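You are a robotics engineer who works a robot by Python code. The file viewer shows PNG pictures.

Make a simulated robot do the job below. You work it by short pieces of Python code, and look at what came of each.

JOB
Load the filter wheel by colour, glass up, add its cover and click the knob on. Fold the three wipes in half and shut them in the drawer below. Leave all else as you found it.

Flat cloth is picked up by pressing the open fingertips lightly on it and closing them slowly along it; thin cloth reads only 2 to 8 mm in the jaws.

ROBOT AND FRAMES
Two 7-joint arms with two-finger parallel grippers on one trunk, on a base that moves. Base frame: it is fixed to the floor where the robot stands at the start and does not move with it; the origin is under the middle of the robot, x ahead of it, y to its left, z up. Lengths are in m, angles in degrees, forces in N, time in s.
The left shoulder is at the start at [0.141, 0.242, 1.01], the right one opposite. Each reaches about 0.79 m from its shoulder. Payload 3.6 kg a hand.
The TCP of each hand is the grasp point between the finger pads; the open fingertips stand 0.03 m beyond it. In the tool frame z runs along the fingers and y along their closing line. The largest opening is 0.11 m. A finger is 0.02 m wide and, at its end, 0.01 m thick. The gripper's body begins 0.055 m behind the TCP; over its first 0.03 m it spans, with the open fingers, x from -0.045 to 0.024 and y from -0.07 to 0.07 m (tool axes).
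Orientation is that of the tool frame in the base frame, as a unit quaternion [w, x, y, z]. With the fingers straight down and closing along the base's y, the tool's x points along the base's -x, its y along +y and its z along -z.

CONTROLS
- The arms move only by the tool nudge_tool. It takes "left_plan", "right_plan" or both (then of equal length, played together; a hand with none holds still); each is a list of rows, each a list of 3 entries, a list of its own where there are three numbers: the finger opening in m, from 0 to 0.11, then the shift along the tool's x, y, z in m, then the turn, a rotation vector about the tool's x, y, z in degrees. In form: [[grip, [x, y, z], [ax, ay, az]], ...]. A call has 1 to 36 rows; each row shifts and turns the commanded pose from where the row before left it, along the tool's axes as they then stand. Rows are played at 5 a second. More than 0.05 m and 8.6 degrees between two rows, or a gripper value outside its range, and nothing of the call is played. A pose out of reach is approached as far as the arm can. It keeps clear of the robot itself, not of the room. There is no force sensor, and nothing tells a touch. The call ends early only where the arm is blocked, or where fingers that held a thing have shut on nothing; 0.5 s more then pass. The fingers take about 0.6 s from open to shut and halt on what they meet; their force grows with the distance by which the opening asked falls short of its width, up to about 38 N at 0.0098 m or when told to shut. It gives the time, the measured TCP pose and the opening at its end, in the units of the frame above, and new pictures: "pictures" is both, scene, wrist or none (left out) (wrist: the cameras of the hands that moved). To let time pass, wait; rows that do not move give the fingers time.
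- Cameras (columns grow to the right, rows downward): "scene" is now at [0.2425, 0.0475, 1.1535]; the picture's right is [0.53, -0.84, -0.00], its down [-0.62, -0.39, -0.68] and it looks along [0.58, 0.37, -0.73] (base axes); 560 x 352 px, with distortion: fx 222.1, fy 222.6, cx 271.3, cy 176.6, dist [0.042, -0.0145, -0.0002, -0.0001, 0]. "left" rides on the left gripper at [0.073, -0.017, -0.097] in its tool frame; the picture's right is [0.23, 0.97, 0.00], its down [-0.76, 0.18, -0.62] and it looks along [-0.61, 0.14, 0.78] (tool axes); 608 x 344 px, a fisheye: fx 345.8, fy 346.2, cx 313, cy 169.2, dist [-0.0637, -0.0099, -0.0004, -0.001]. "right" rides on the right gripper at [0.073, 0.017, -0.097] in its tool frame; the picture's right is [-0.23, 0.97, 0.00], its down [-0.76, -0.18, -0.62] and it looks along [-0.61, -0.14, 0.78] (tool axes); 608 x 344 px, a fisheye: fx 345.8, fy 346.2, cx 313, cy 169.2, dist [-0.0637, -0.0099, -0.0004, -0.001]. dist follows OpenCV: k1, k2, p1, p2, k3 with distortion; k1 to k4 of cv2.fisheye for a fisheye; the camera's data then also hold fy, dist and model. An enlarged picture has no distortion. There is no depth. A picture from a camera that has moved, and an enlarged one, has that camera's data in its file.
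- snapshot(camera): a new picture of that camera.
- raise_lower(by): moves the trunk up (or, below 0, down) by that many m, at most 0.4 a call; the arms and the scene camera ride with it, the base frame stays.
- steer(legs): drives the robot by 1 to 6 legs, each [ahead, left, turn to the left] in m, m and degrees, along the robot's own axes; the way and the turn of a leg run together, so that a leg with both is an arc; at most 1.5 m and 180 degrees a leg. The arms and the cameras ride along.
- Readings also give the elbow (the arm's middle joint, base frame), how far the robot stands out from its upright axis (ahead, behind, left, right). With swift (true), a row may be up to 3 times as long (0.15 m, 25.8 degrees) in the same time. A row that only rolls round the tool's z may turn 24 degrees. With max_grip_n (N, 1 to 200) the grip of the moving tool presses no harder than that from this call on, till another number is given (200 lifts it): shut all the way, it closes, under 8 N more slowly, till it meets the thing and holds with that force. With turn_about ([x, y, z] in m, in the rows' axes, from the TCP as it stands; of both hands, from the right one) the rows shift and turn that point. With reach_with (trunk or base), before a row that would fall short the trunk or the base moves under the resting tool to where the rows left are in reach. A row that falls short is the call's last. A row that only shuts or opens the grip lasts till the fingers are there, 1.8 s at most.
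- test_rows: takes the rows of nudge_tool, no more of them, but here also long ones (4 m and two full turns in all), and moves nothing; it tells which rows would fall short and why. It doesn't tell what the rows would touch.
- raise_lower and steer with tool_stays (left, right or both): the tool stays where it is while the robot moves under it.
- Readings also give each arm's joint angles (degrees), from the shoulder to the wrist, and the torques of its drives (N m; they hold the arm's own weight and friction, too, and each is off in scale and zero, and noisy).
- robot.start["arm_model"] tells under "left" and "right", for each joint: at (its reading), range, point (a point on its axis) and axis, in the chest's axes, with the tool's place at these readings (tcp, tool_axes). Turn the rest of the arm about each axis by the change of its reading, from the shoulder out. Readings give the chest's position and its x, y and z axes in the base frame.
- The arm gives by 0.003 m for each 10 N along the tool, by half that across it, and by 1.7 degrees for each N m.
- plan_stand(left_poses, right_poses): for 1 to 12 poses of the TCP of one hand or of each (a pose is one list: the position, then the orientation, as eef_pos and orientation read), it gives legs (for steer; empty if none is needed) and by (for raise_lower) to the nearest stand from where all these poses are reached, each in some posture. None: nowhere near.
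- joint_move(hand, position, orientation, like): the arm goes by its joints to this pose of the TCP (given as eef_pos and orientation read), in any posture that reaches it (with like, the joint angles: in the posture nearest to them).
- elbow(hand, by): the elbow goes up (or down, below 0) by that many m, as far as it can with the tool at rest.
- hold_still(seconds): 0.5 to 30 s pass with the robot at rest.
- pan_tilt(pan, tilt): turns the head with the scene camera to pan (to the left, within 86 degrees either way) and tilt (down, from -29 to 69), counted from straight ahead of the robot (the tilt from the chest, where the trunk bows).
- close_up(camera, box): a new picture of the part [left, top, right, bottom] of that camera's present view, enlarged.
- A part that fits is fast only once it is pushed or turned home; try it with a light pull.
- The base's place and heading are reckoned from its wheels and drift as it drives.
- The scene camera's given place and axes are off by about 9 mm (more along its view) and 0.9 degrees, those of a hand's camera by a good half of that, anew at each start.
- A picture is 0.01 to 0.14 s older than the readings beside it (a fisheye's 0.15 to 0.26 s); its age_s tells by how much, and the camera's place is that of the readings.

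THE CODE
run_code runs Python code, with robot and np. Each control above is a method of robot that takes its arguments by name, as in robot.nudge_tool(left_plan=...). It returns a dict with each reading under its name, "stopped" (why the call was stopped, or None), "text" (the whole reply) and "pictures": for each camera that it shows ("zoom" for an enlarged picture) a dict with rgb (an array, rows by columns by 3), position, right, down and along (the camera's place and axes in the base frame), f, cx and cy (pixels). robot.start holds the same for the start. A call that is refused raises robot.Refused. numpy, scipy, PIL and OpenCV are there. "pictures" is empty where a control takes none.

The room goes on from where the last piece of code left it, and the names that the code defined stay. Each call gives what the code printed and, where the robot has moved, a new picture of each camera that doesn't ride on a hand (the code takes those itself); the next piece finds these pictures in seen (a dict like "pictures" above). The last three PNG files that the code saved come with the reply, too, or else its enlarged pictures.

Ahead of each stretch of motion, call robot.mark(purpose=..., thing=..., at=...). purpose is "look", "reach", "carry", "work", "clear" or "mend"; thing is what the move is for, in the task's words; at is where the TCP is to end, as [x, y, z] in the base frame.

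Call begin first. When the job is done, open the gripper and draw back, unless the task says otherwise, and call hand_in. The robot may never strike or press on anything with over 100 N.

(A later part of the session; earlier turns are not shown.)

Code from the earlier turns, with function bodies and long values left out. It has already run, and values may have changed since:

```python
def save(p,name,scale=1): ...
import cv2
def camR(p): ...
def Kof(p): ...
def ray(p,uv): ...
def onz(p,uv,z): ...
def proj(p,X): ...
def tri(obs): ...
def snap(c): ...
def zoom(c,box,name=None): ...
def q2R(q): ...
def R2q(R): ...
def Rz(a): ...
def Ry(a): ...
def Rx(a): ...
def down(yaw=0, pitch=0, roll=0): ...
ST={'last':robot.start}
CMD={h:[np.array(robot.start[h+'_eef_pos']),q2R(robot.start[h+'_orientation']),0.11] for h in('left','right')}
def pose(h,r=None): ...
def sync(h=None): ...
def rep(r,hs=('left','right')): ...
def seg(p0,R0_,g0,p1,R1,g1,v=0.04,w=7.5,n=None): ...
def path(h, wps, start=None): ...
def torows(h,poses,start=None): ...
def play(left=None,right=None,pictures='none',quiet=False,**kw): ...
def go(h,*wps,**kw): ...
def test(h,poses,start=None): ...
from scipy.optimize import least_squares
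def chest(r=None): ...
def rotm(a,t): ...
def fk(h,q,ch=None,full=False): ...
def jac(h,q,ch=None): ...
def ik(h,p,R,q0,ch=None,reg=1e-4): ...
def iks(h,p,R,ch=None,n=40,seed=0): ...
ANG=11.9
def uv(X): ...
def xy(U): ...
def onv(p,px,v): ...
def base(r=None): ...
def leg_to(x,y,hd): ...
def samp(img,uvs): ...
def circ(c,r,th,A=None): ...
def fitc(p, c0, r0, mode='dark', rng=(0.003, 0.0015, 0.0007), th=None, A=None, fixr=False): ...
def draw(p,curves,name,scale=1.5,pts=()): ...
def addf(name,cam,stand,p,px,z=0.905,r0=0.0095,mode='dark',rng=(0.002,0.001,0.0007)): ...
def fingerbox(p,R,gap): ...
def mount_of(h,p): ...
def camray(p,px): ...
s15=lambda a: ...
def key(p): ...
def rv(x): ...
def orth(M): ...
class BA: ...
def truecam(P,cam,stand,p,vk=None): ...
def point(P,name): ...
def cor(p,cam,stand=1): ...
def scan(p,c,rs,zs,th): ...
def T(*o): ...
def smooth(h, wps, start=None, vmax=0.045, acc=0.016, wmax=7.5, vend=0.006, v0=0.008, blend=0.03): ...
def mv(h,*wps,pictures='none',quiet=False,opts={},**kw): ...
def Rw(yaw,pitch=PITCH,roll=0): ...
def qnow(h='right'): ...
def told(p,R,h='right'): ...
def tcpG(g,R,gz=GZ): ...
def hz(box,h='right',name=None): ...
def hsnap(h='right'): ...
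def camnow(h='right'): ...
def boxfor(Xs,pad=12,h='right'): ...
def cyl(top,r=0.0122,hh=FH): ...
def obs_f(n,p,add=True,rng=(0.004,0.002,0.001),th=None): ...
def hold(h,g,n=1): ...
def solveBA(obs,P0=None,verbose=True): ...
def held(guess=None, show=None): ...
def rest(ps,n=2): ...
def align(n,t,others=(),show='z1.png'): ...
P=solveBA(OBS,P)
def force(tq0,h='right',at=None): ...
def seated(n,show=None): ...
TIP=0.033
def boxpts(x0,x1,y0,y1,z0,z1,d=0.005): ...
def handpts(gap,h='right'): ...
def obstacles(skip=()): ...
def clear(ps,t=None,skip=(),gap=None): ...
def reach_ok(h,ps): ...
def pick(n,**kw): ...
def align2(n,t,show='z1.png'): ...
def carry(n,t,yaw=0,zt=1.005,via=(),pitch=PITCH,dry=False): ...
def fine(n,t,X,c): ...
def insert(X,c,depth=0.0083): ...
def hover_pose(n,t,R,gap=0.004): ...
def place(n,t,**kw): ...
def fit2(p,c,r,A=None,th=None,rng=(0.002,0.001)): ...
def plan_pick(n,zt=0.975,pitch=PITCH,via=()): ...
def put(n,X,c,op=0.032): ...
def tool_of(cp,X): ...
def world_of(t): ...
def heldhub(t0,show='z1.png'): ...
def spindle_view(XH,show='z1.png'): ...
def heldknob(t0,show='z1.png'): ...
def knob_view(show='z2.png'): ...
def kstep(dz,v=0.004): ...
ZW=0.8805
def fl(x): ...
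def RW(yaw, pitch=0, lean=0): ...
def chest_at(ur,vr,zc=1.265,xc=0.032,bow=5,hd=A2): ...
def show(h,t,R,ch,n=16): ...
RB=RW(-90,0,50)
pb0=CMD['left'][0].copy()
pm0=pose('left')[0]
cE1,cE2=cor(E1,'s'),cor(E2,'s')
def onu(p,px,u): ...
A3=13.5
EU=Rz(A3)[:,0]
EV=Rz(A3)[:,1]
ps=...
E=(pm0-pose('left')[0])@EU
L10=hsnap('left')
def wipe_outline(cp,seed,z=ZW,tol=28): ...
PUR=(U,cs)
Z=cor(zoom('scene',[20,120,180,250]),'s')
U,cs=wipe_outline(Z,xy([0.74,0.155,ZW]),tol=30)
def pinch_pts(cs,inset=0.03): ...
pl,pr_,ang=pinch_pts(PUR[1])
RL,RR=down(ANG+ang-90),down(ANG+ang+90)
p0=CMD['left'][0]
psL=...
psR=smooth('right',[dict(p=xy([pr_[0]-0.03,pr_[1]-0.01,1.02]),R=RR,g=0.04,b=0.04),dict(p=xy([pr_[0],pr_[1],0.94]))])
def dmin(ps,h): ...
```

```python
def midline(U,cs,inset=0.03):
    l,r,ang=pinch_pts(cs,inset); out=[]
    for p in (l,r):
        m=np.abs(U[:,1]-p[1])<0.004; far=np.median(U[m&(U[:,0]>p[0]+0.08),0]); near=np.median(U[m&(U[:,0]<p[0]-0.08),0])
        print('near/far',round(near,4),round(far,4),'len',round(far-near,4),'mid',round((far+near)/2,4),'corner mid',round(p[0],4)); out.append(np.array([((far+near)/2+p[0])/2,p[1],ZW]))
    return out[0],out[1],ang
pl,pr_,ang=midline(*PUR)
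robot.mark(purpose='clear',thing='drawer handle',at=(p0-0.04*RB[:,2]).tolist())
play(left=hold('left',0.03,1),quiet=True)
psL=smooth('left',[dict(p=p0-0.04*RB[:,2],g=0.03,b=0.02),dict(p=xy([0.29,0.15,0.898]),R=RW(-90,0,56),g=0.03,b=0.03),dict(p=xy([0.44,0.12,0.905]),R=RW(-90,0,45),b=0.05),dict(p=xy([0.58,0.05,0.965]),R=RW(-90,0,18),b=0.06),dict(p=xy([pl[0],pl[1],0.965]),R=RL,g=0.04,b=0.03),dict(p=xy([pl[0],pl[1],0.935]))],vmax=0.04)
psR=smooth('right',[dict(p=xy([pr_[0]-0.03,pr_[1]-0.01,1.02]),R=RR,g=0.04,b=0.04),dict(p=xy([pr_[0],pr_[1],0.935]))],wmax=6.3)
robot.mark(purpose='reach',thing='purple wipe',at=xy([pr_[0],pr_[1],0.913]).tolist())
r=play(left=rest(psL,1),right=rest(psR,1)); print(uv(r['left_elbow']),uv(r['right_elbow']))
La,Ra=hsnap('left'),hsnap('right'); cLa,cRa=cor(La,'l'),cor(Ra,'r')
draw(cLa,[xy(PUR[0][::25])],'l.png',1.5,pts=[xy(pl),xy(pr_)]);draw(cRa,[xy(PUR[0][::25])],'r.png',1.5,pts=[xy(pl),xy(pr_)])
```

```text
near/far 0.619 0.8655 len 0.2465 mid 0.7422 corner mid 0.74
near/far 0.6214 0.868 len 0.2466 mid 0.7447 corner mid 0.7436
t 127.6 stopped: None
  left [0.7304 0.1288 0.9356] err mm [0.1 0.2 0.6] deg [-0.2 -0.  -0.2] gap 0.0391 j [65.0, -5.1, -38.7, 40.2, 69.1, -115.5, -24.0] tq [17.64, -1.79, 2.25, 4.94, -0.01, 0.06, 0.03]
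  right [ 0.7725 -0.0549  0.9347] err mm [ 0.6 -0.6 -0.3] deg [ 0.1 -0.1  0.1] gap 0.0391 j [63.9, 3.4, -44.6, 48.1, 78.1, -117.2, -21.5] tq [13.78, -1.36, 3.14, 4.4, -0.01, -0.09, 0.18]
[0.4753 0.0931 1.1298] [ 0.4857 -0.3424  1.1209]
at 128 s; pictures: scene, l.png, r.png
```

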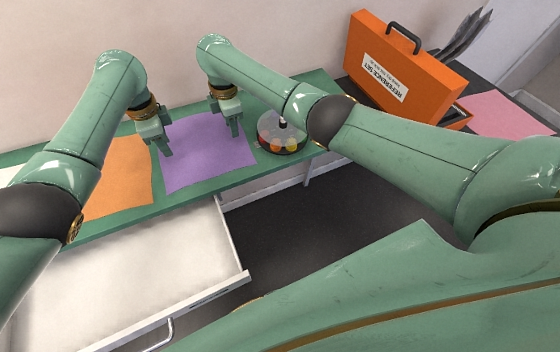

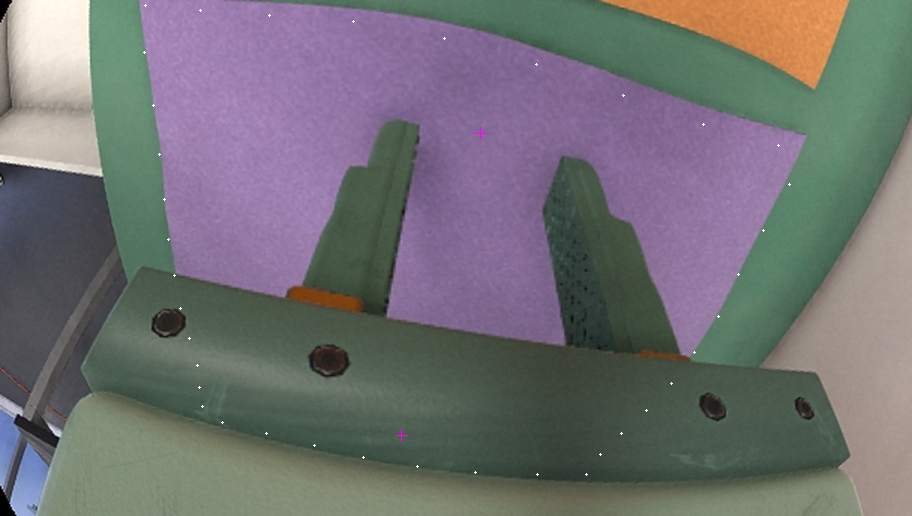

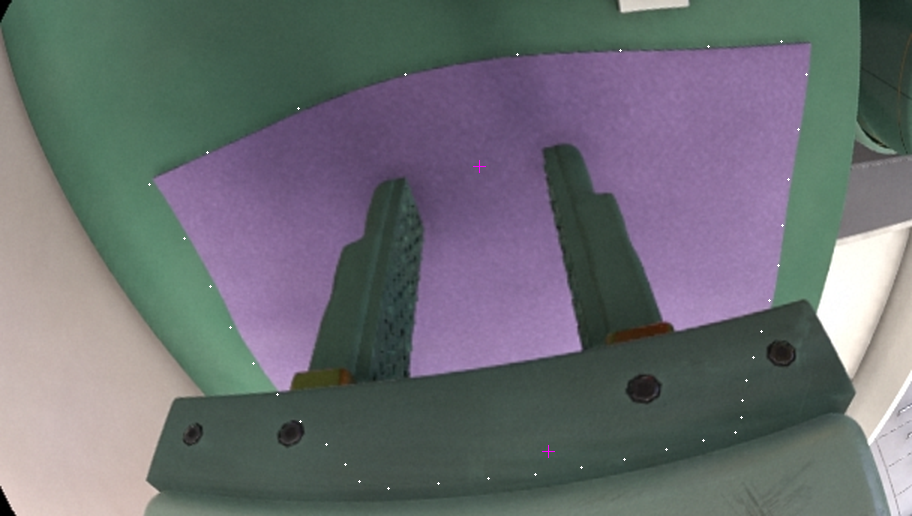

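```python
from scipy.spatial import cKDTree
def outline_px(cp,seed,tol=22):
    img=cv2.GaussianBlur(cp['rgb'],(0,0),0.8); lab=cv2.cvtColor(img,cv2.COLOR_RGB2LAB).astype(float); s=proj(cp,seed).astype(int)
    ref=lab[s[1]-4:s[1]+5,s[0]-4:s[0]+5].reshape(-1,3).mean(0); d=np.linalg.norm((lab-ref)*[0.2,1,1],axis=-1)
    m=(d<tol).astype(np.uint8); m=cv2.morphologyEx(m,cv2.MORPH_OPEN,np.ones((3,3),np.uint8)); n,lb=cv2.connectedComponents(m); m=(lb==lb[s[1],s[0]]).astype(np.uint8)
    c=max(cv2.findContours(m,cv2.RETR_EXTERNAL,cv2.CHAIN_APPROX_NONE)[0],key=len)[:,0]
    return c[(c[:,1]>2)&(c[:,0]>2)&(c[:,0]<605)]
def handoff(cp,U,seed,tol=22):
    c=outline_px(cp,seed,tol); tree=cKDTree(U[:,:2]); d0=tree.query(uv(onz(cp,c,ZW))[:,:2])[0]; c=c[d0<0.009][::2]
    f=lambda x: tree.query(uv(onz(cp,c,ZW+x[2]))[:,:2]-x[:2])[0]
    s=least_squares(f,[0,0,0],loss='cauchy',f_scale=0.001,x_scale=0.001,diff_step=None,jac='3-point'); 
    from scipy.optimize import minimize
    s2=minimize(lambda x:np.mean(np.log1p((f(x*1e-3)/0.001)**2)),s.x*1e3,method='Nelder-Mead',options=dict(initial_simplex=s.x*1e3+np.vstack([np.zeros(3),2*np.eye(3)]),xatol=0.05,fatol=1e-4))
    print('wipe seen at offset (u,v,z) mm',np.round(s2.x,1),'med',round(np.median(f(s2.x*1e-3))*1e3,2),len(c)); return s2.x*1e-3
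oL=handoff(cLa,PUR[0],xy(pl+[0,0.012,0])); oR=handoff(cRa,PUR[0],xy(pr_+[0,-0.012,0]))
print('model offset right',uv((jac('right',qnow())@P['dq'])[:3]))
print('tips now L',uv(cLa['position']),pose('left')[0][2]-TIP,'R',pose('right')[0][2]-TIP)
```

```text
wipe seen at offset (u,v,z) mm [-0.9  4.7 -2.3] med 0.62 338
wipe seen at offset (u,v,z) mm [-1.6  1.  -1.6] med 0.5 387
model offset right [-0.0012 -0.003  -0.0031]
tips now L [0.7206 0.0448 1.0327] 0.9026 R 0.9017
at 128 s; pictures: none, as the robot has not moved
```

```python
OFF={'left':np.array([-0.0009,0.0047,-0.0023]),'right':np.array([-0.0004,0.004,0.0015])}
TQ={h:ST['last'][h+'_joint torques'] for h in OFF}
tl=xy(pl+OFF['left']+[0,0,TIP-0.002]); tr=xy(pr_+OFF['right']+[0,0,TIP-0.002])
o=dict(v0=0.006,vend=0.003,vmax=0.01)
r=play(left=rest(smooth('left',[dict(p=tl)],**o),1),right=rest(smooth('right',[dict(p=tr)],**o),1))
for h in OFF: print(h,force(TQ[h],h,at=pose(h)[0]-[0,0,0.03]))
Lb=hz([220,40,420,200],'left','l.png');Rb=hz([200,50,400,210],'right','r.png')
```

```text
t 128.5 stopped: None
  left [0.7283 0.133  0.9105] err mm [-0.1 -0.1  1.3] deg [-0.2 -0.  -0.2] gap 0.0391 j [64.3, -5.3, -39.9, 36.1, 66.4, -109.1, -28.6] tq [16.78, -2.29, 1.59, 3.96, -0.08, -0.01, -0.01]
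  right [ 0.771  -0.0509  0.9142] err mm [ 0.3 -0.4  1.2] deg [-0.1 -0.1  0.1] gap 0.0388 j [63.5, 2.0, -45.7, 43.9, 74.9, -111.8, -25.2] tq [13.5, -2.82, 2.48, 3.7, -0.11, 0.17, 0.06]
left [ 0.2578 -0.2555  2.4475]
right [-1.7069 -0.8101  3.0255]
at 128 s; pictures: scene, l.png, r.png
```

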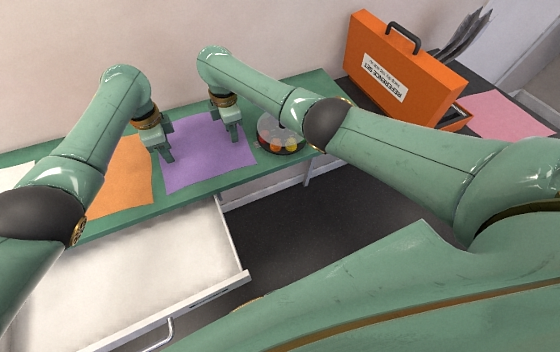

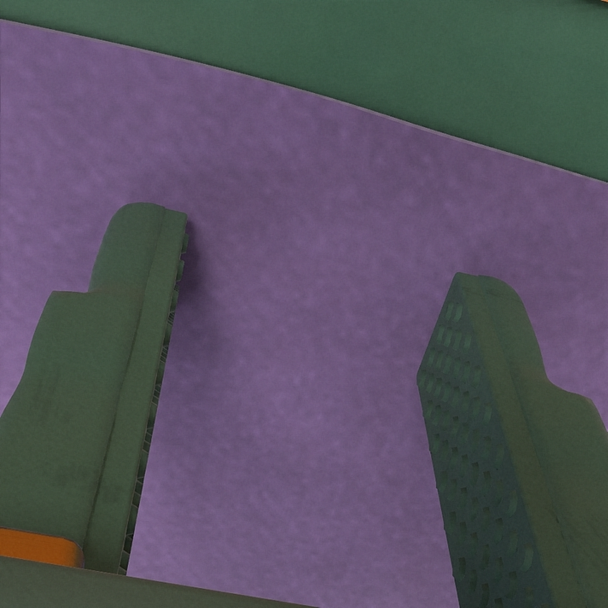

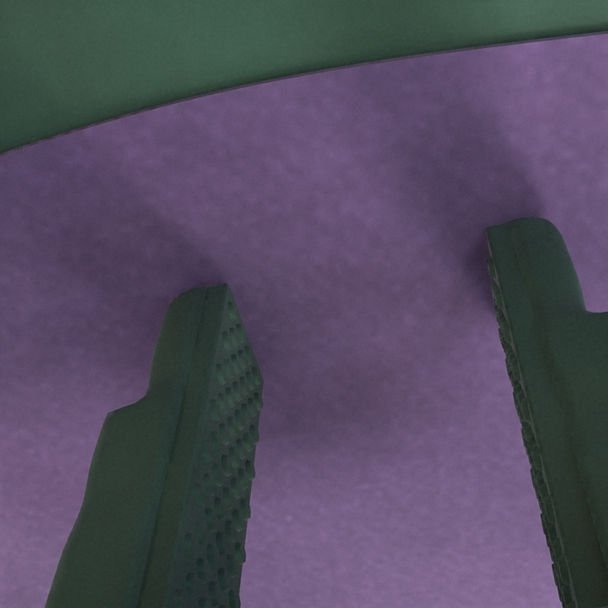

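```python
def closing(h,dz=-0.0008,gs=(0.035,0.030,0.025,0.020,0.015,0.0)):
    p,R,_=CMD[h]; return [(p+[0,0,dz+(1e-5*(i%2) if i<len(gs)-1 else 1e-5*((i-1)%2))],R,g) for i,g in enumerate(gs)]
r=play(left=closing('left'),right=closing('right'),max_grip_n=25)
for h in OFF: print(h,force(TQ[h],h,at=pose(h)[0]-[0,0,0.03]))
Lb=hsnap('left');Rb=hsnap('right'); save(Lb,'l.png',1.5); save(Rb,'r.png',1.5); zoom('scene',[125,90,285,205],'z1.png');
```

```text
t 136.7 stopped: None
  left [0.7286 0.1323 0.9104] err mm [ 0.2 -0.8  2. ] deg [-0.1 -0.3 -0.1] gap 0.0023 j [64.2, -5.4, -39.9, 36.2, 66.1, -109.0, -28.3] tq [16.14, -1.94, 1.79, 4.0, -0.07, 0.05, 0.01]
  right [ 0.7707 -0.0507  0.9145] err mm [ 0.  -0.2  2.3] deg [ 0.1 -0.1  0.3] gap 0.0023 j [63.4, 2.0, -45.6, 44.2, 74.9, -111.9, -25.3] tq [12.38, -0.65, 2.42, 3.05, -0.15, -0.05, 0.11]
left [-0.1048 -0.0911  3.2563]
right [-1.1972  0.3417  4.6305]
at 137 s; pictures: scene, l.png, r.png, z1.png
```

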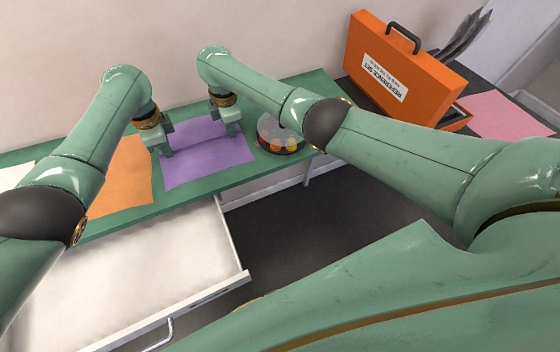

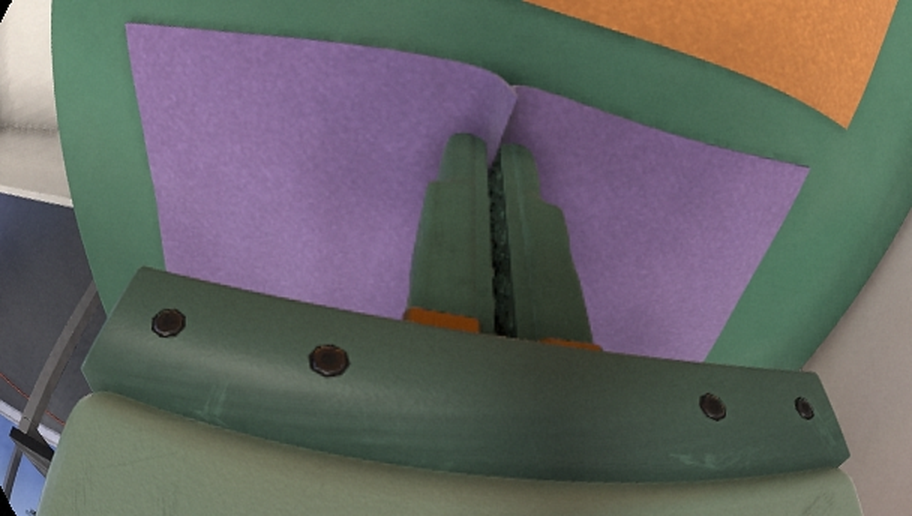

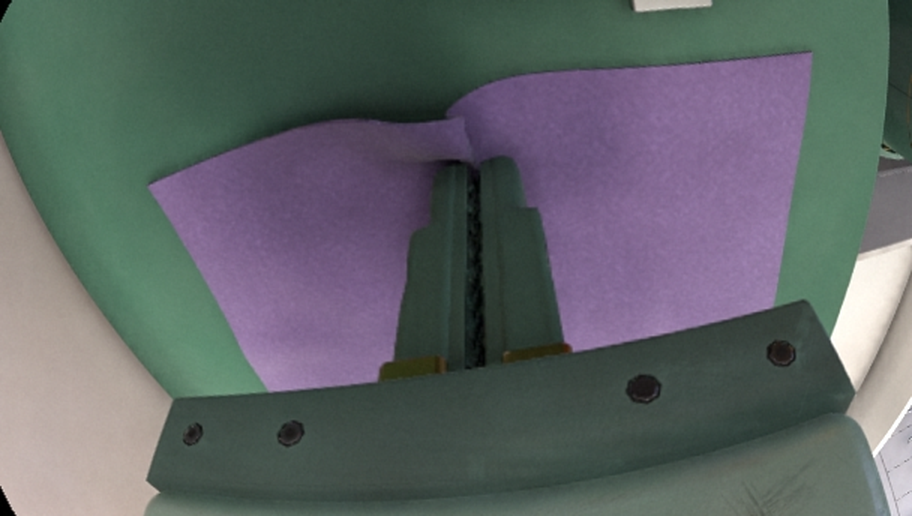

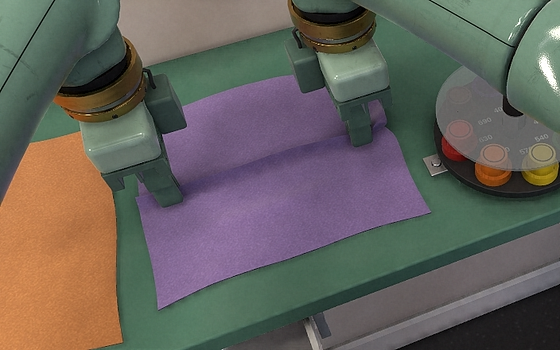

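```python
cl,cr=cor(Lb,'l'),cor(Rb,'r')
print('left near/far rel',uv(onz(cl,[(127/1.5,24/1.5),(808/1.5,168/1.5)],ZW-0.002))[:,0]-uv(pose('left')[0])[0],'right',uv(onz(cr,[(812/1.5,52/1.5),(150/1.5,185/1.5)],ZW-0.002))[:,0]-uv(pose('right')[0])[0]+0.0012)
def both(wl,wr,**o):
    a=smooth('left',wl,**o); b=smooth('right',wr,**o); return a,b
def both_d(ds,rot=None,**o):
    # the same displacements (counter axes) for both hands
    a=smooth('left',[dict(w,d=xy(w['d'])) for w in ds],**o); p0=CMD['left'][0]
    b=[(CMD['right'][0]+(p-p0),CMD['right'][1],g) for p,R,g in a]; return a,b
robot.mark(purpose='work',thing='purple wipe (fold)',at=(CMD['right'][0]+[0,0,0.13]).tolist())
a,b=both_d([dict(d=[0,0,0.13])],vmax=0.02,acc=0.006,v0=0.005,vend=0.006)
r=play(left=rest(a,1),right=rest(b,1))
Lc=hsnap('left');Rc=hsnap('right'); save(Lc,'l.png',1.5); save(Rc,'r.png',1.5); zoom('scene',[105,70,285,205],'z1.png');
```

```text
left near/far rel [-0.116  0.107] right [-0.1129  0.1102]
t 139.0 stopped: None
  left [0.7285 0.1328 1.0381] err mm [ 0.1 -0.3 -0.3] deg [-0.1 -0.2 -0.1] gap 0.0023 j [69.0, -4.8, -30.9, 51.8, 83.6, -142.9, -5.1] tq [18.31, -1.88, 2.12, 4.68, -0.18, -0.11, 0.02]
  right [ 0.7715 -0.0505  1.0424] err mm [ 0.8 -0.   0.2] deg [0.  0.  0.2] gap 0.0023 j [70.9, 4.1, -40.9, 56.4, 96.0, -141.2, -2.6] tq [14.54, -0.63, 3.68, 3.5, -0.21, -0.13, 0.03]
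at 140 s; pictures: scene, l.png, r.png, z1.png
```

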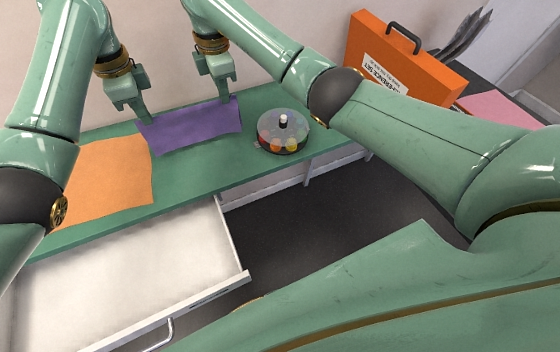

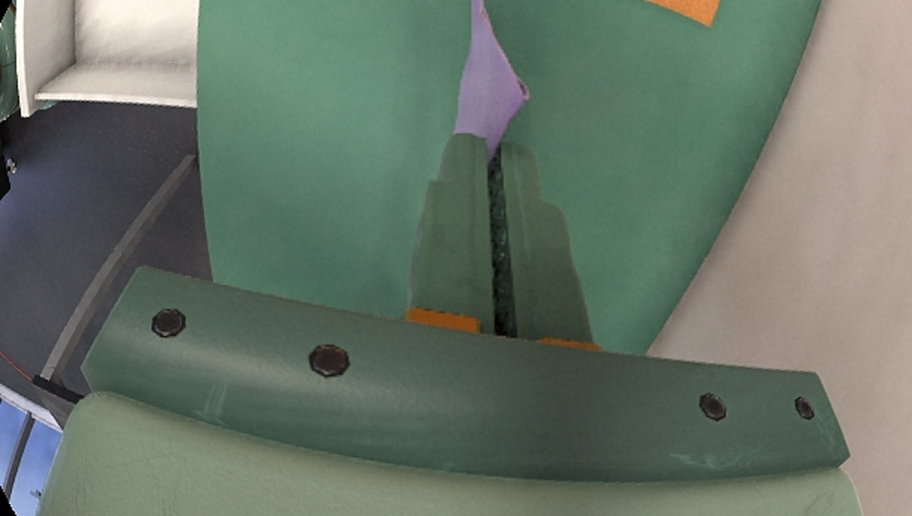

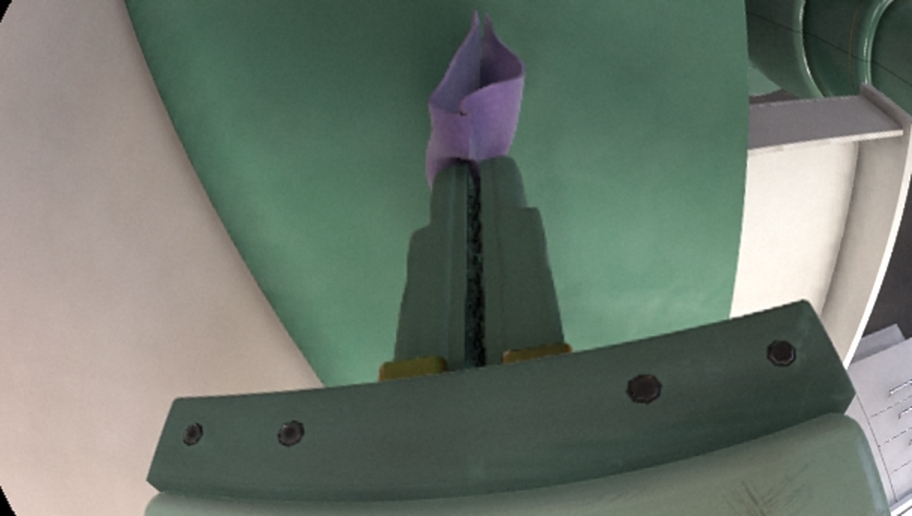

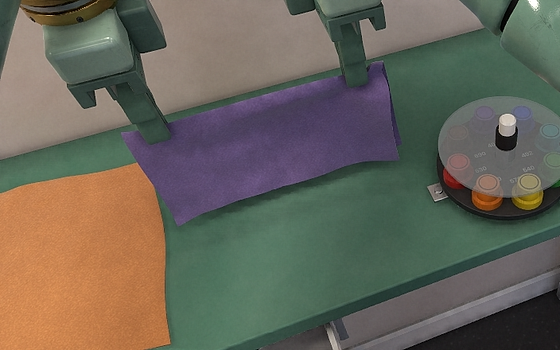

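```python
ZF=0.768
def tipsmid():
    return (uv(CMD['left'][0])-OFF['left']+uv(CMD['right'][0])-OFF['right'])/2-[0,0,TIP]
def via_pts(pts,**o):
    m=tipsmid(); ds=[]
    for w in pts:
        q=np.array(w['q'],float); ds.append(dict({k:v for k,v in w.items() if k!='q'},d=q-m)); m=q
    return both_d(ds,**o)
m=tipsmid(); print(m); vs=0.033
pts=[dict(q=[0.63,m[1]+0.05,1.008],b=0.05),dict(q=[0.562,vs-0.01,1.0],b=0.04),dict(q=[0.562,vs,0.90],b=0.015),dict(q=[0.425,vs-0.002,0.781],v=0.014)]
a,b=via_pts(pts,vmax=0.025,acc=0.006,v0=0.005,vend=0.005); print(len(a))
r=robot.test_rows(left_plan=torows('left',a),right_plan=torows('right',b)); print(r['text'])
for p,R,g in a[::2]: print(uv(p)-OFF['left']-[0,0,TIP])
```

```text
[ 0.7426 -0.1185  1.0077]
29
every row is in reach
[ 0.7341 -0.0216  1.0077]
[ 0.7051 -0.0087  1.0078]
[0.6617 0.011  1.0078]
[0.6222 0.0391 1.0066]
[0.5911 0.0756 1.0036]
[0.5652 0.1116 0.9884]
[0.5605 0.1226 0.9425]
[0.5584 0.1263 0.903 ]
[0.5406 0.1265 0.8827]
[0.5201 0.1262 0.8649]
[0.4999 0.1259 0.8473]
[0.4793 0.1256 0.8295]
[0.4588 0.1253 0.8116]
[0.4382 0.125  0.7938]
[0.4235 0.1248 0.781 ]
at 140 s; pictures: scene
```

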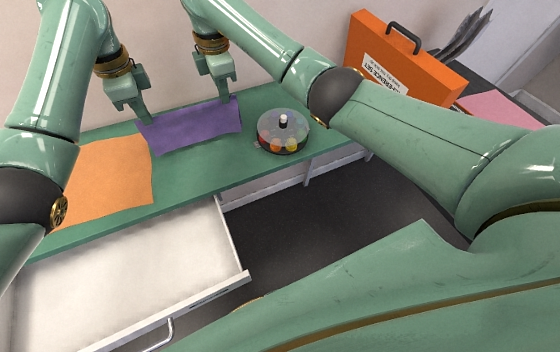

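```python
robot.mark(purpose='carry',thing='purple wipe',at=b[-1][0].tolist())
r=play(left=rest(a,1),right=rest(b,1)); print(uv(r['left_elbow']),uv(r['right_elbow']))
Lc=hsnap('left');Rc=hsnap('right'); save(Lc,'l.png',1.5); save(Rc,'r.png',1.5); zoom('scene',[70,180,270,330],'z1.png');
```

```text
t 146.3 stopped: None
  left [0.3872 0.2136 0.8118] err mm [ 0.4 -0.3  0.1] deg [-0.2 -0.   0.1] gap 0.0023 j [8.8, 45.5, -44.2, 121.2, 68.4, -107.7, -3.8] tq [5.35, 5.7, 4.14, 4.73, -0.13, -0.07, 0.06]
  right [0.4294 0.0296 0.815 ] err mm [ 0.3 -0.7 -0.5] deg [ 0.1 -0.1 -0. ] gap 0.0023 j [36.7, 4.8, -79.9, 95.6, 71.9, -118.0, 31.9] tq [6.87, -5.84, 3.95, 4.27, 0.03, -0.08, -0.03]
[0.2274 0.3414 1.0329] [ 0.3761 -0.345   0.9999]
at 146 s; pictures: scene, l.png, r.png, z1.png
```

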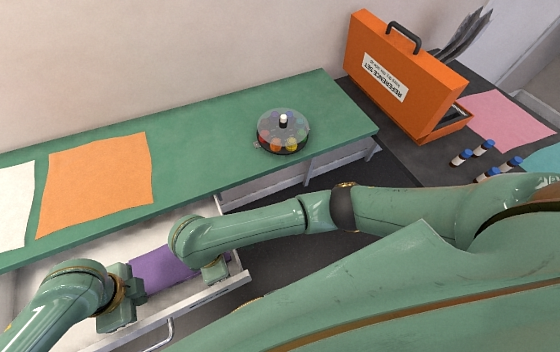

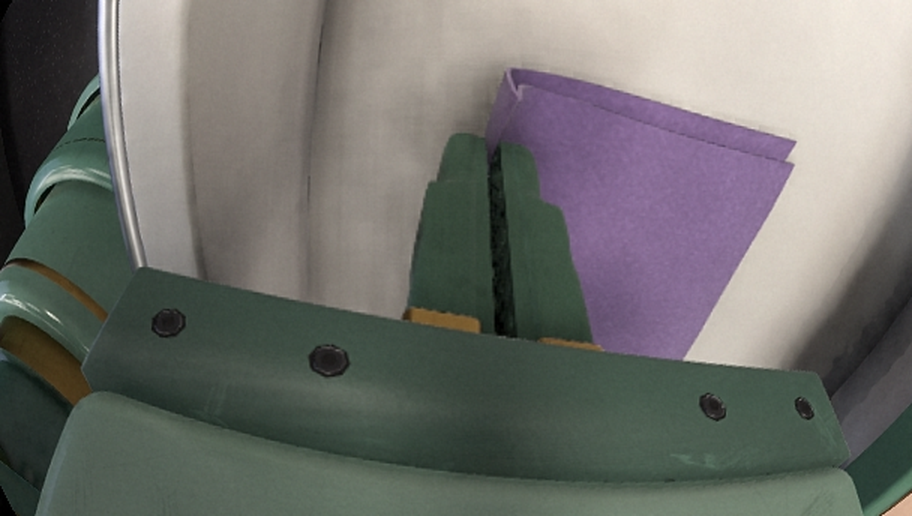

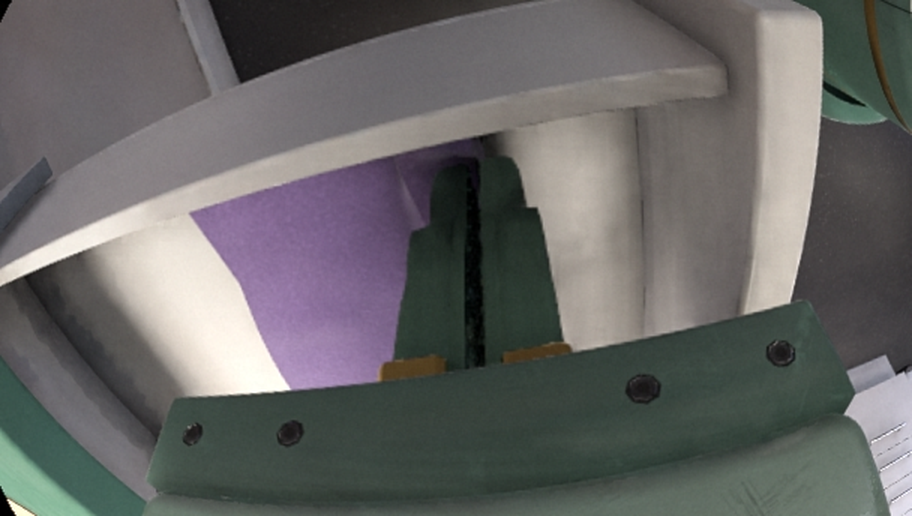

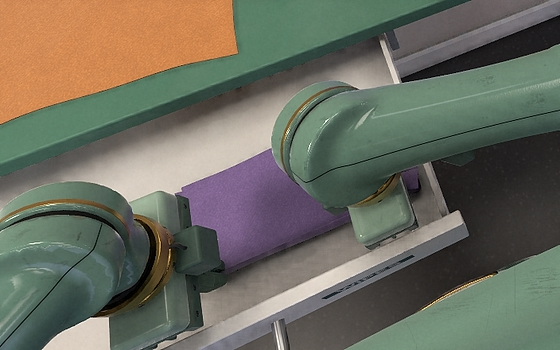

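```python
cl=cor(Lc,'l'); print('front inner face',uv(onz(cl,[(310/1.5,170/1.5)],ZF))-OFF['left'],'corners',uv(onz(cl,[(797/1.5,141/1.5),(795/1.5,165/1.5)],ZF+0.003))-OFF['left'])
def release(op=0.02,back=0.008):
    a=[(CMD['left'][0]+xy([-back,0,0]),CMD['left'][1],op)]; b=[(CMD['right'][0]+xy([-back,0,0]),CMD['right'][1],op)]
    a+=[a[0]];b+=[b[0]]
    return play(left=a,right=b,quiet=True)
robot.mark(purpose='clear',thing='purple wipe',at=(CMD['right'][0]+[0,0,0.06]).tolist())
release()
a,b=both_d([dict(d=[-0.003,0,0.02],b=0.01),dict(d=[0.003,0,0.035])],vmax=0.02,acc=0.01,v0=0.006,vend=0.012)
r=play(left=a,right=b)
Lc=hsnap('left');Rc=hsnap('right'); save(Lc,'l.png',1.5); save(Rc,'r.png',1.5)
```

```text
front inner face [0.3717 0.1046 0.7703] corners [[0.5273 0.1629 0.7733]
 [0.532  0.1542 0.7733]]
t 148.1 stopped: None
  left [0.3795 0.2123 0.8673] err mm [0.5 0.1 0.6] deg [-0.1 -0.1  0.2] gap 0.0201 j [11.4, 49.6, -42.7, 131.4, 79.1, -117.9, 6.6] tq [6.17, 4.76, 3.61, 4.21, 0.08, -0.02, 0.04]
  right [0.4219 0.0276 0.87  ] err mm [ 0.7 -1.1 -0.5] deg [ 0.3 -0.1 -0. ] gap 0.0201 j [40.6, 4.8, -79.4, 104.7, 84.7, -130.9, 45.3] tq [7.52, -7.37, 4.0, 4.05, 0.04, -0.04, 0.03]
at 148 s; pictures: scene, l.png, r.png
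```

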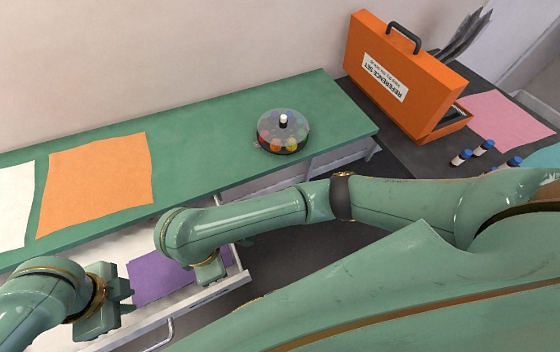

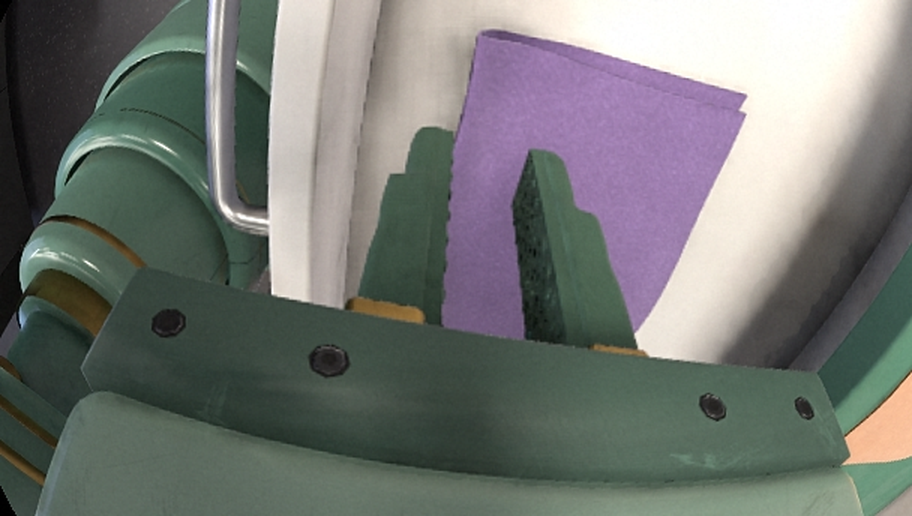

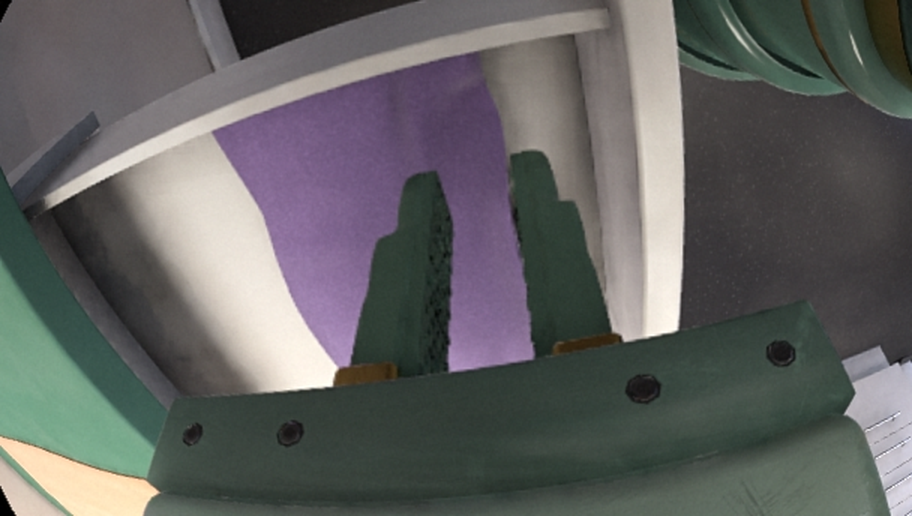

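```python
cl=cor(Lc,'l')
for px in [(228,280),(140,262),(105,335),(85,370)]: print(px,onv(cl,np.array(px)/1.5,-0.11),onv(cl,np.array(px)/1.5,-0.05))
Z=cor(zoom('scene',[20,120,180,250]),'s'); ORA=wipe_outline(Z,xy([0.74,0.155,ZW]),tol=30); print(ORA[1])
pl,pr_,ang=midline(*ORA); RL,RR=down(ANG+ang-90),down(ANG+ang+90); print(pl,pr_,ang)
b0=uv([*base()[:2],0]); bt=np.array([0.140,0.157,0]); sh=bt-b0
ZH=0.955
def to_pre(h,p,R,sh):
    c=uv(CMD[h][0]); t=np.array([p[0],p[1],ZH])+OFF[h]-sh
    return smooth(h,[dict(p=xy([c[0]+0.04,c[1]+0.15*(t[1]-c[1]),0.925]),b=0.04),dict(p=xy([0.55,c[1]+0.5*(t[1]-c[1]),0.965]),b=0.06),dict(p=xy(t),R=R,g=0.04)],v0=0.012,vmax=0.04)
a=to_pre('left',pl,RL,sh); b=to_pre('right',pr_,RR,sh); print(len(a),len(b),dmin(a,'left'),dmin(b,'right'))
r=robot.test_rows(left_plan=torows('left',a),right_plan=torows('right',b)) if len(a)==len(b) else None; print(r and r['text'])
```

```text
(228, 280) [ 0.2621 -0.11    0.6683] [ 0.2877 -0.05    0.7259]
(140, 262) [ 0.1712 -0.11    0.6728] [ 0.2144 -0.05    0.7295]
(105, 335) [ 0.1787 -0.11    0.76  ] [ 0.2205 -0.05    0.7998]
(85, 370) [ 0.1766 -0.11    0.7977] [ 0.2188 -0.05    0.8301]
[[0.8657 0.2742 0.8805]
 [0.8563 0.0281 0.8805]
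 [0.6065 0.0376 0.8805]
 [0.6139 0.2863 0.8805]]
near/far 0.6183 0.8653 len 0.247 mid 0.7418 corner mid 0.7388
near/far 0.6099 0.858 len 0.2481 mid 0.7339 corner mid 0.7324
[0.7403 0.2503 0.8805] [0.7332 0.0628 0.8805] -1.946404045472265
12 12 0.03869999999999996 0.04249999999999987
every row is in reach
at 148 s; pictures: scene, 372_zoom.png
```

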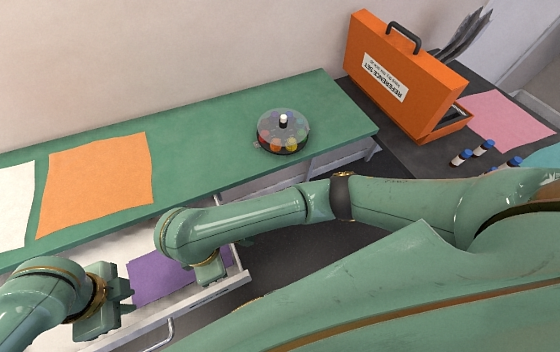

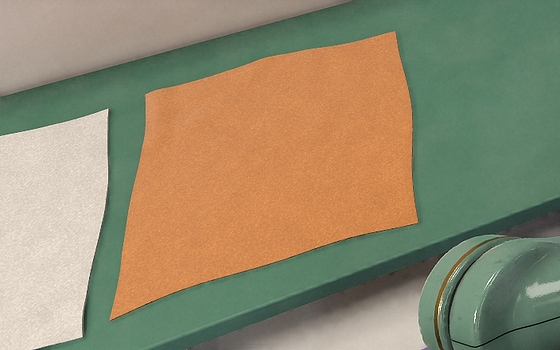

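```python
bt=np.array([0.145,0.157,0]); sh=bt-b0
a=to_pre('left',pl,RL,sh); b=to_pre('right',pr_,RR,sh)
robot.mark(purpose='reach',thing='orange wipe',at=xy([pr_[0],pr_[1],0.913]).tolist())
r=play(left=a,right=b)
PZ=zoom('scene',[90,195,260,330],'z2.png')
def step_to(bt):
    g=xy(bt); lg=leg_to(g[0],g[1],base()[2]); print(lg); b0=base()
    r=robot.steer(legs=[lg]); ST['last']=r; b1=base(); D=Rz(b1[2]-b0[2])
    for h in CMD:
        CMD[h][0]=D@(CMD[h][0]-[b0[0],b0[1],0])+[b1[0],b1[1],0]; CMD[h][1]=D@CMD[h][1]
    rep(r); print(b1,uv([*b1[:2],0]))
step_to(bt)
La,Ra=hsnap('left'),hsnap('right'); cLa,cRa=cor(La,'l'),cor(Ra,'r')
draw(cLa,[xy(ORA[0][::25])],'l.png',1.5,pts=[xy(pl),xy(pr_)]);draw(cRa,[xy(ORA[0][::25])],'r.png',1.5,pts=[xy(pl),xy(pr_)])
oL=handoff(cLa,ORA[0],xy(pl+[0,0.012,0]),28); oR=handoff(cRa,ORA[0],xy(pr_+[0,-0.012,0]),28)
```

```text
t 151.0 stopped: None
  left [0.7312 0.1416 0.9532] err mm [ 0.5 -0.6  0.5] deg [-0.2  0.1 -0.1] gap 0.0391 j [67.8, -1.3, -45.5, 42.5, 78.6, -117.1, -24.1] tq [17.85, -1.33, 2.82, 4.59, -0.07, 0.1, 0.07]
  right [ 0.7633 -0.0441  0.957 ] err mm [ 0.3 -0.9  0.5] deg [-0.2 -0.   0.2] gap 0.0407 j [65.4, 4.4, -48.0, 52.7, 84.6, -121.7, -11.8] tq [14.0, -1.42, 3.61, 4.12, -0.09, -0.04, 0.14]
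[0.0006555225226282312, 0.2666153490749152, 0.0]
t 153.3 stopped: None
  left [0.6694 0.4006 0.9524] err mm [ 0.7  1.6 -0.3] deg [-0.2 -0.  -0.3] gap 0.0391 j [67.5, -1.1, -45.5, 42.9, 78.4, -117.0, -24.0] tq [18.36, -1.42, 3.03, 4.55, 0.02, 0.05, 0.01]
  right [0.7019 0.2148 0.9565] err mm [-0.   1.1  0. ] deg [-0.1 -0.2  0.1] gap 0.0407 j [65.3, 4.5, -48.1, 52.8, 84.4, -121.5, -11.8] tq [13.97, -2.1, 3.6, 3.9, -0.06, -0.04, 0.11]
[ 0.1084  0.1775 13.4   ] [0.1427 0.1513 0.    ]
wipe seen at offset (u,v,z) mm [-0.4  3.7 -3.5] med 0.56 325
wipe seen at offset (u,v,z) mm [-2.   0.6 -2. ] med 0.5 384
at 153 s; pictures: scene, z2.png, l.png, r.png
```

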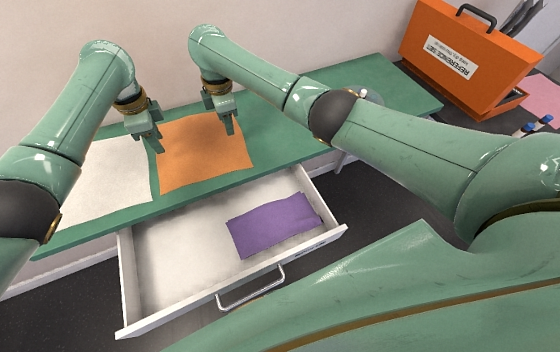

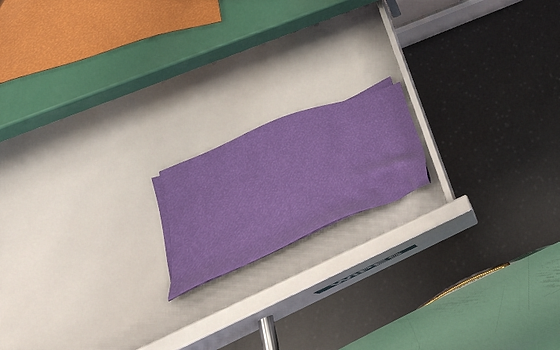

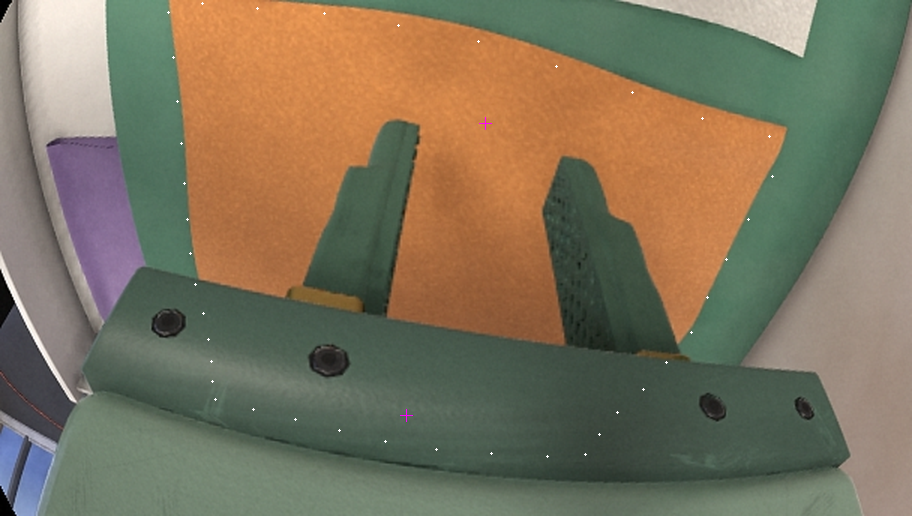

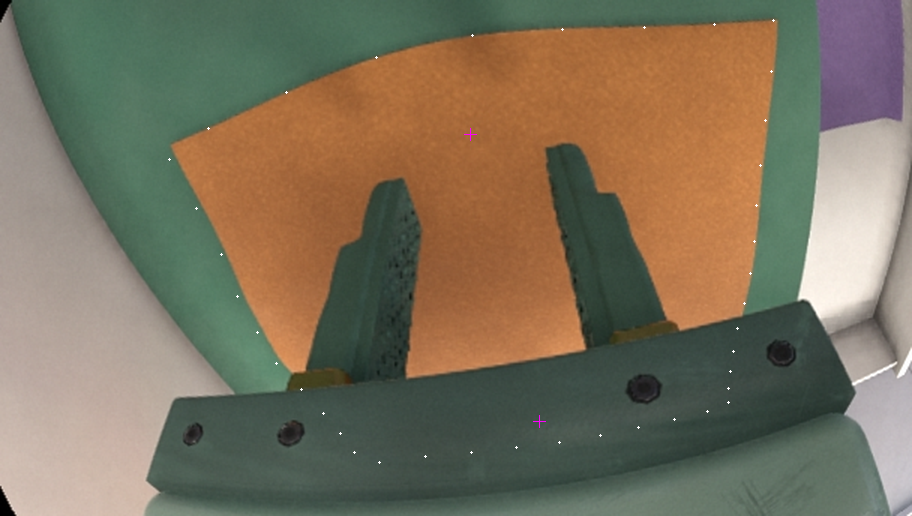

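```python
Zq=cor(zoom('scene',[30,130,165,245]),'s'); 
def pinch(pl,pr_,RL,RR):
    TQ={h:ST['last'][h+'_joint torques'] for h in OFF}
    tl=xy(pl+OFF['left']+[0,0,TIP-0.002]); tr=xy(pr_+OFF['right']+[0,0,TIP-0.002])
    o=dict(v0=0.008,vend=0.003,vmax=0.014)
    r=play(left=rest(smooth('left',[dict(p=tl,R=RL)],**o),1),right=rest(smooth('right',[dict(p=tr,R=RR)],**o),1))
    F={h:force(TQ[h],h,at=pose(h)[0]-[0,0,0.03]) for h in OFF}; print(F)
    e={h:(pose(h)[0]-CMD[h][0])[2] for h in OFF}
    assert all(F[h][2]>0.8 or e[h]>0.0009 for h in OFF), 'no touch'
    cl_=lambda h:[(CMD[h][0]+[0,0,-0.0002*(i+1)],CMD[h][1],g) for i,g in enumerate((0.035,0.030,0.025,0.020,0.015))]+[(CMD[h][0]+[0,0,-0.001],CMD[h][1],0.0)]
    r=play(left=cl_('left'),right=cl_('right'),max_grip_n=25)
    Lb=hsnap('left');Rb=hsnap('right'); save(Lb,'l.png',1.5); save(Rb,'r.png',1.5); return Lb,Rb
OFF['left']=np.array([-0.0005,0.004,-0.0026]); OFF['right']=np.array([-0.0006,0.0036,0.0013])
Lb,Rb=pinch(pl,pr_,RL,RR)
```

```text
t 154.6 stopped: None
  left [0.6721 0.4016 0.9106] err mm [0.6 0.3 1.7] deg [-0.2 -0.   0. ] gap 0.0391 j [67.7, -4.0, -47.4, 31.8, 72.4, -104.7, -34.0] tq [16.02, -1.23, 1.86, 3.39, 0.0, 0.03, -0.01]
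  right [0.7035 0.216  0.9141] err mm [ 0.4 -0.1  1.3] deg [-0.1 -0.2  0.2] gap 0.0403 j [63.9, 2.2, -49.6, 45.2, 77.6, -111.1, -19.7] tq [12.97, -2.47, 3.06, 2.88, -0.22, 0.19, 0.14]
{'left': array([-0.0078, -0.1285,  4.9055]), 'right': array([-2.1215, -0.4828,  4.3583])}
t 158.2 stopped: None
  left [0.6723 0.401  0.9106] err mm [ 0.8 -0.3  2.7] deg [-0.1 -0.5 -0.4] gap 0.0019 j [67.3, -3.7, -47.4, 32.7, 72.3, -104.7, -33.9] tq [15.35, 0.19, 1.9, 2.96, -0.34, -0.32, 0.04]
  right [0.7029 0.2168 0.9143] err mm [-0.2  0.7  2.5] deg [-0.3 -0.4  0.3] gap 0.0019 j [63.9, 2.2, -49.6, 45.5, 77.5, -111.2, -19.6] tq [12.07, -1.12, 2.21, 2.34, -0.27, -0.19, 0.15]
at 158 s; pictures: scene, l.png, r.png
```

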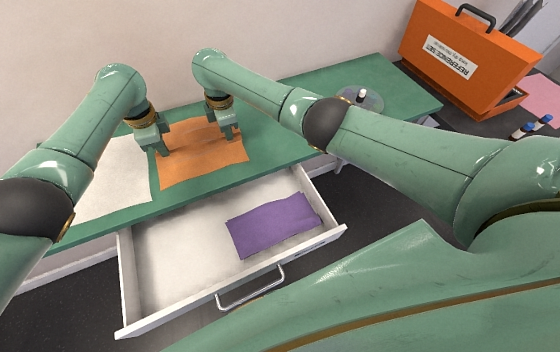

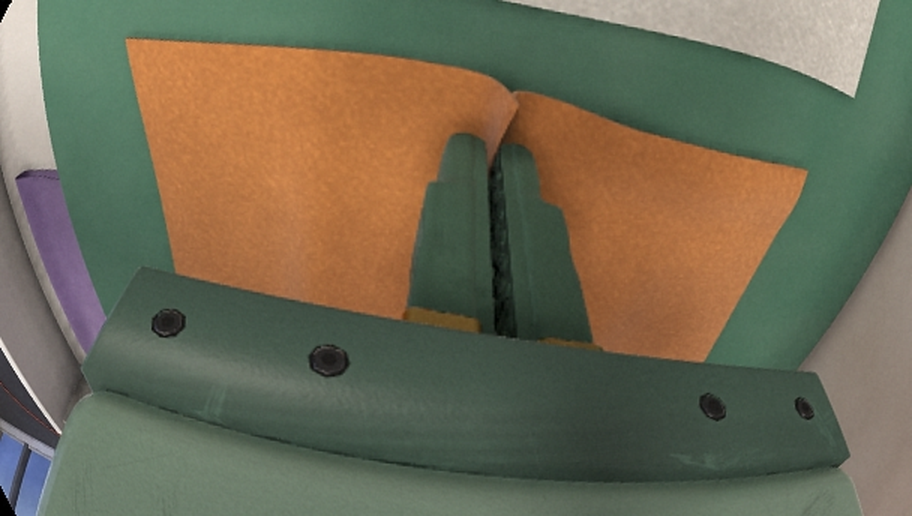

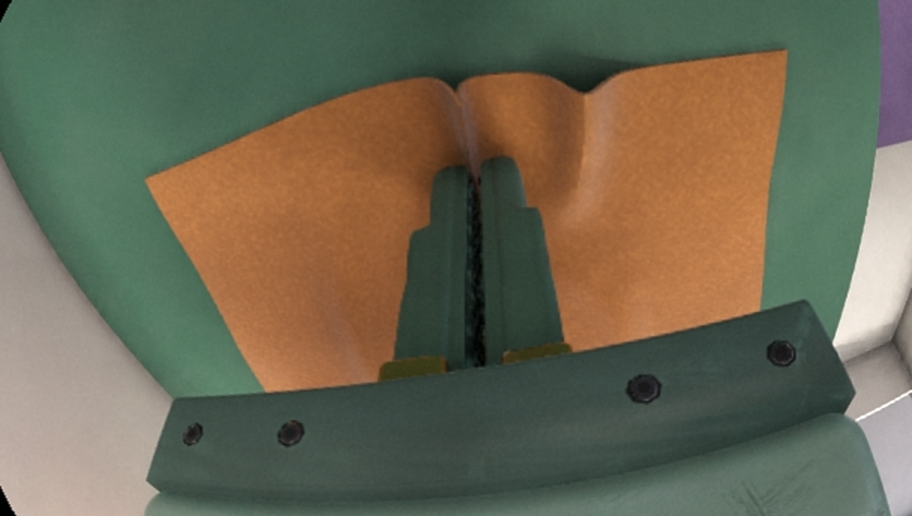

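```python
robot.mark(purpose='work',thing='orange wipe (fold)',at=(CMD['right'][0]+[0,0,0.13]).tolist())
a,b=both_d([dict(d=[-0.005,0,0.13])],vmax=0.02,acc=0.006,v0=0.005,vend=0.008)
r=play(left=a,right=b)
Lc=hsnap('left');Rc=hsnap('right'); save(Rc,'r.png',1.5); zoom('scene',[105,70,285,205],'z1.png')
DZ=cor(zoom('scene',[100,160,360,345],'z2.png'),'s')
U,cs=wipe_outline(DZ,xy([0.47,0.03,0.774]),z=0.774,tol=20); print('purple',cs)
```

```text
t 160.4 stopped: None
  left [0.6676 0.4015 1.0372] err mm [ 1.   1.2 -0.7] deg [-0.2  0.1 -0.3] gap 0.0023 j [71.8, -0.1, -40.4, 51.4, 91.0, -137.4, -9.4] tq [18.92, -0.28, 3.25, 3.68, -0.47, -0.44, 0.02]
  right [0.698  0.2159 1.0418] err mm [-0.2  0.9  0. ] deg [ 0.  -0.3  0.3] gap 0.0023 j [71.3, 5.9, -46.4, 60.3, 100.5, -139.7, 4.3] tq [14.5, 0.27, 4.25, 2.7, -0.32, -0.49, 0.13]
purple [[ 0.5233  0.1568  0.774 ]
 [ 0.5317 -0.0886  0.774 ]
 [ 0.4125 -0.096   0.774 ]
 [ 0.4108  0.1493  0.774 ]]
at 162 s; pictures: scene, r.png, z1.png, z2.png
```

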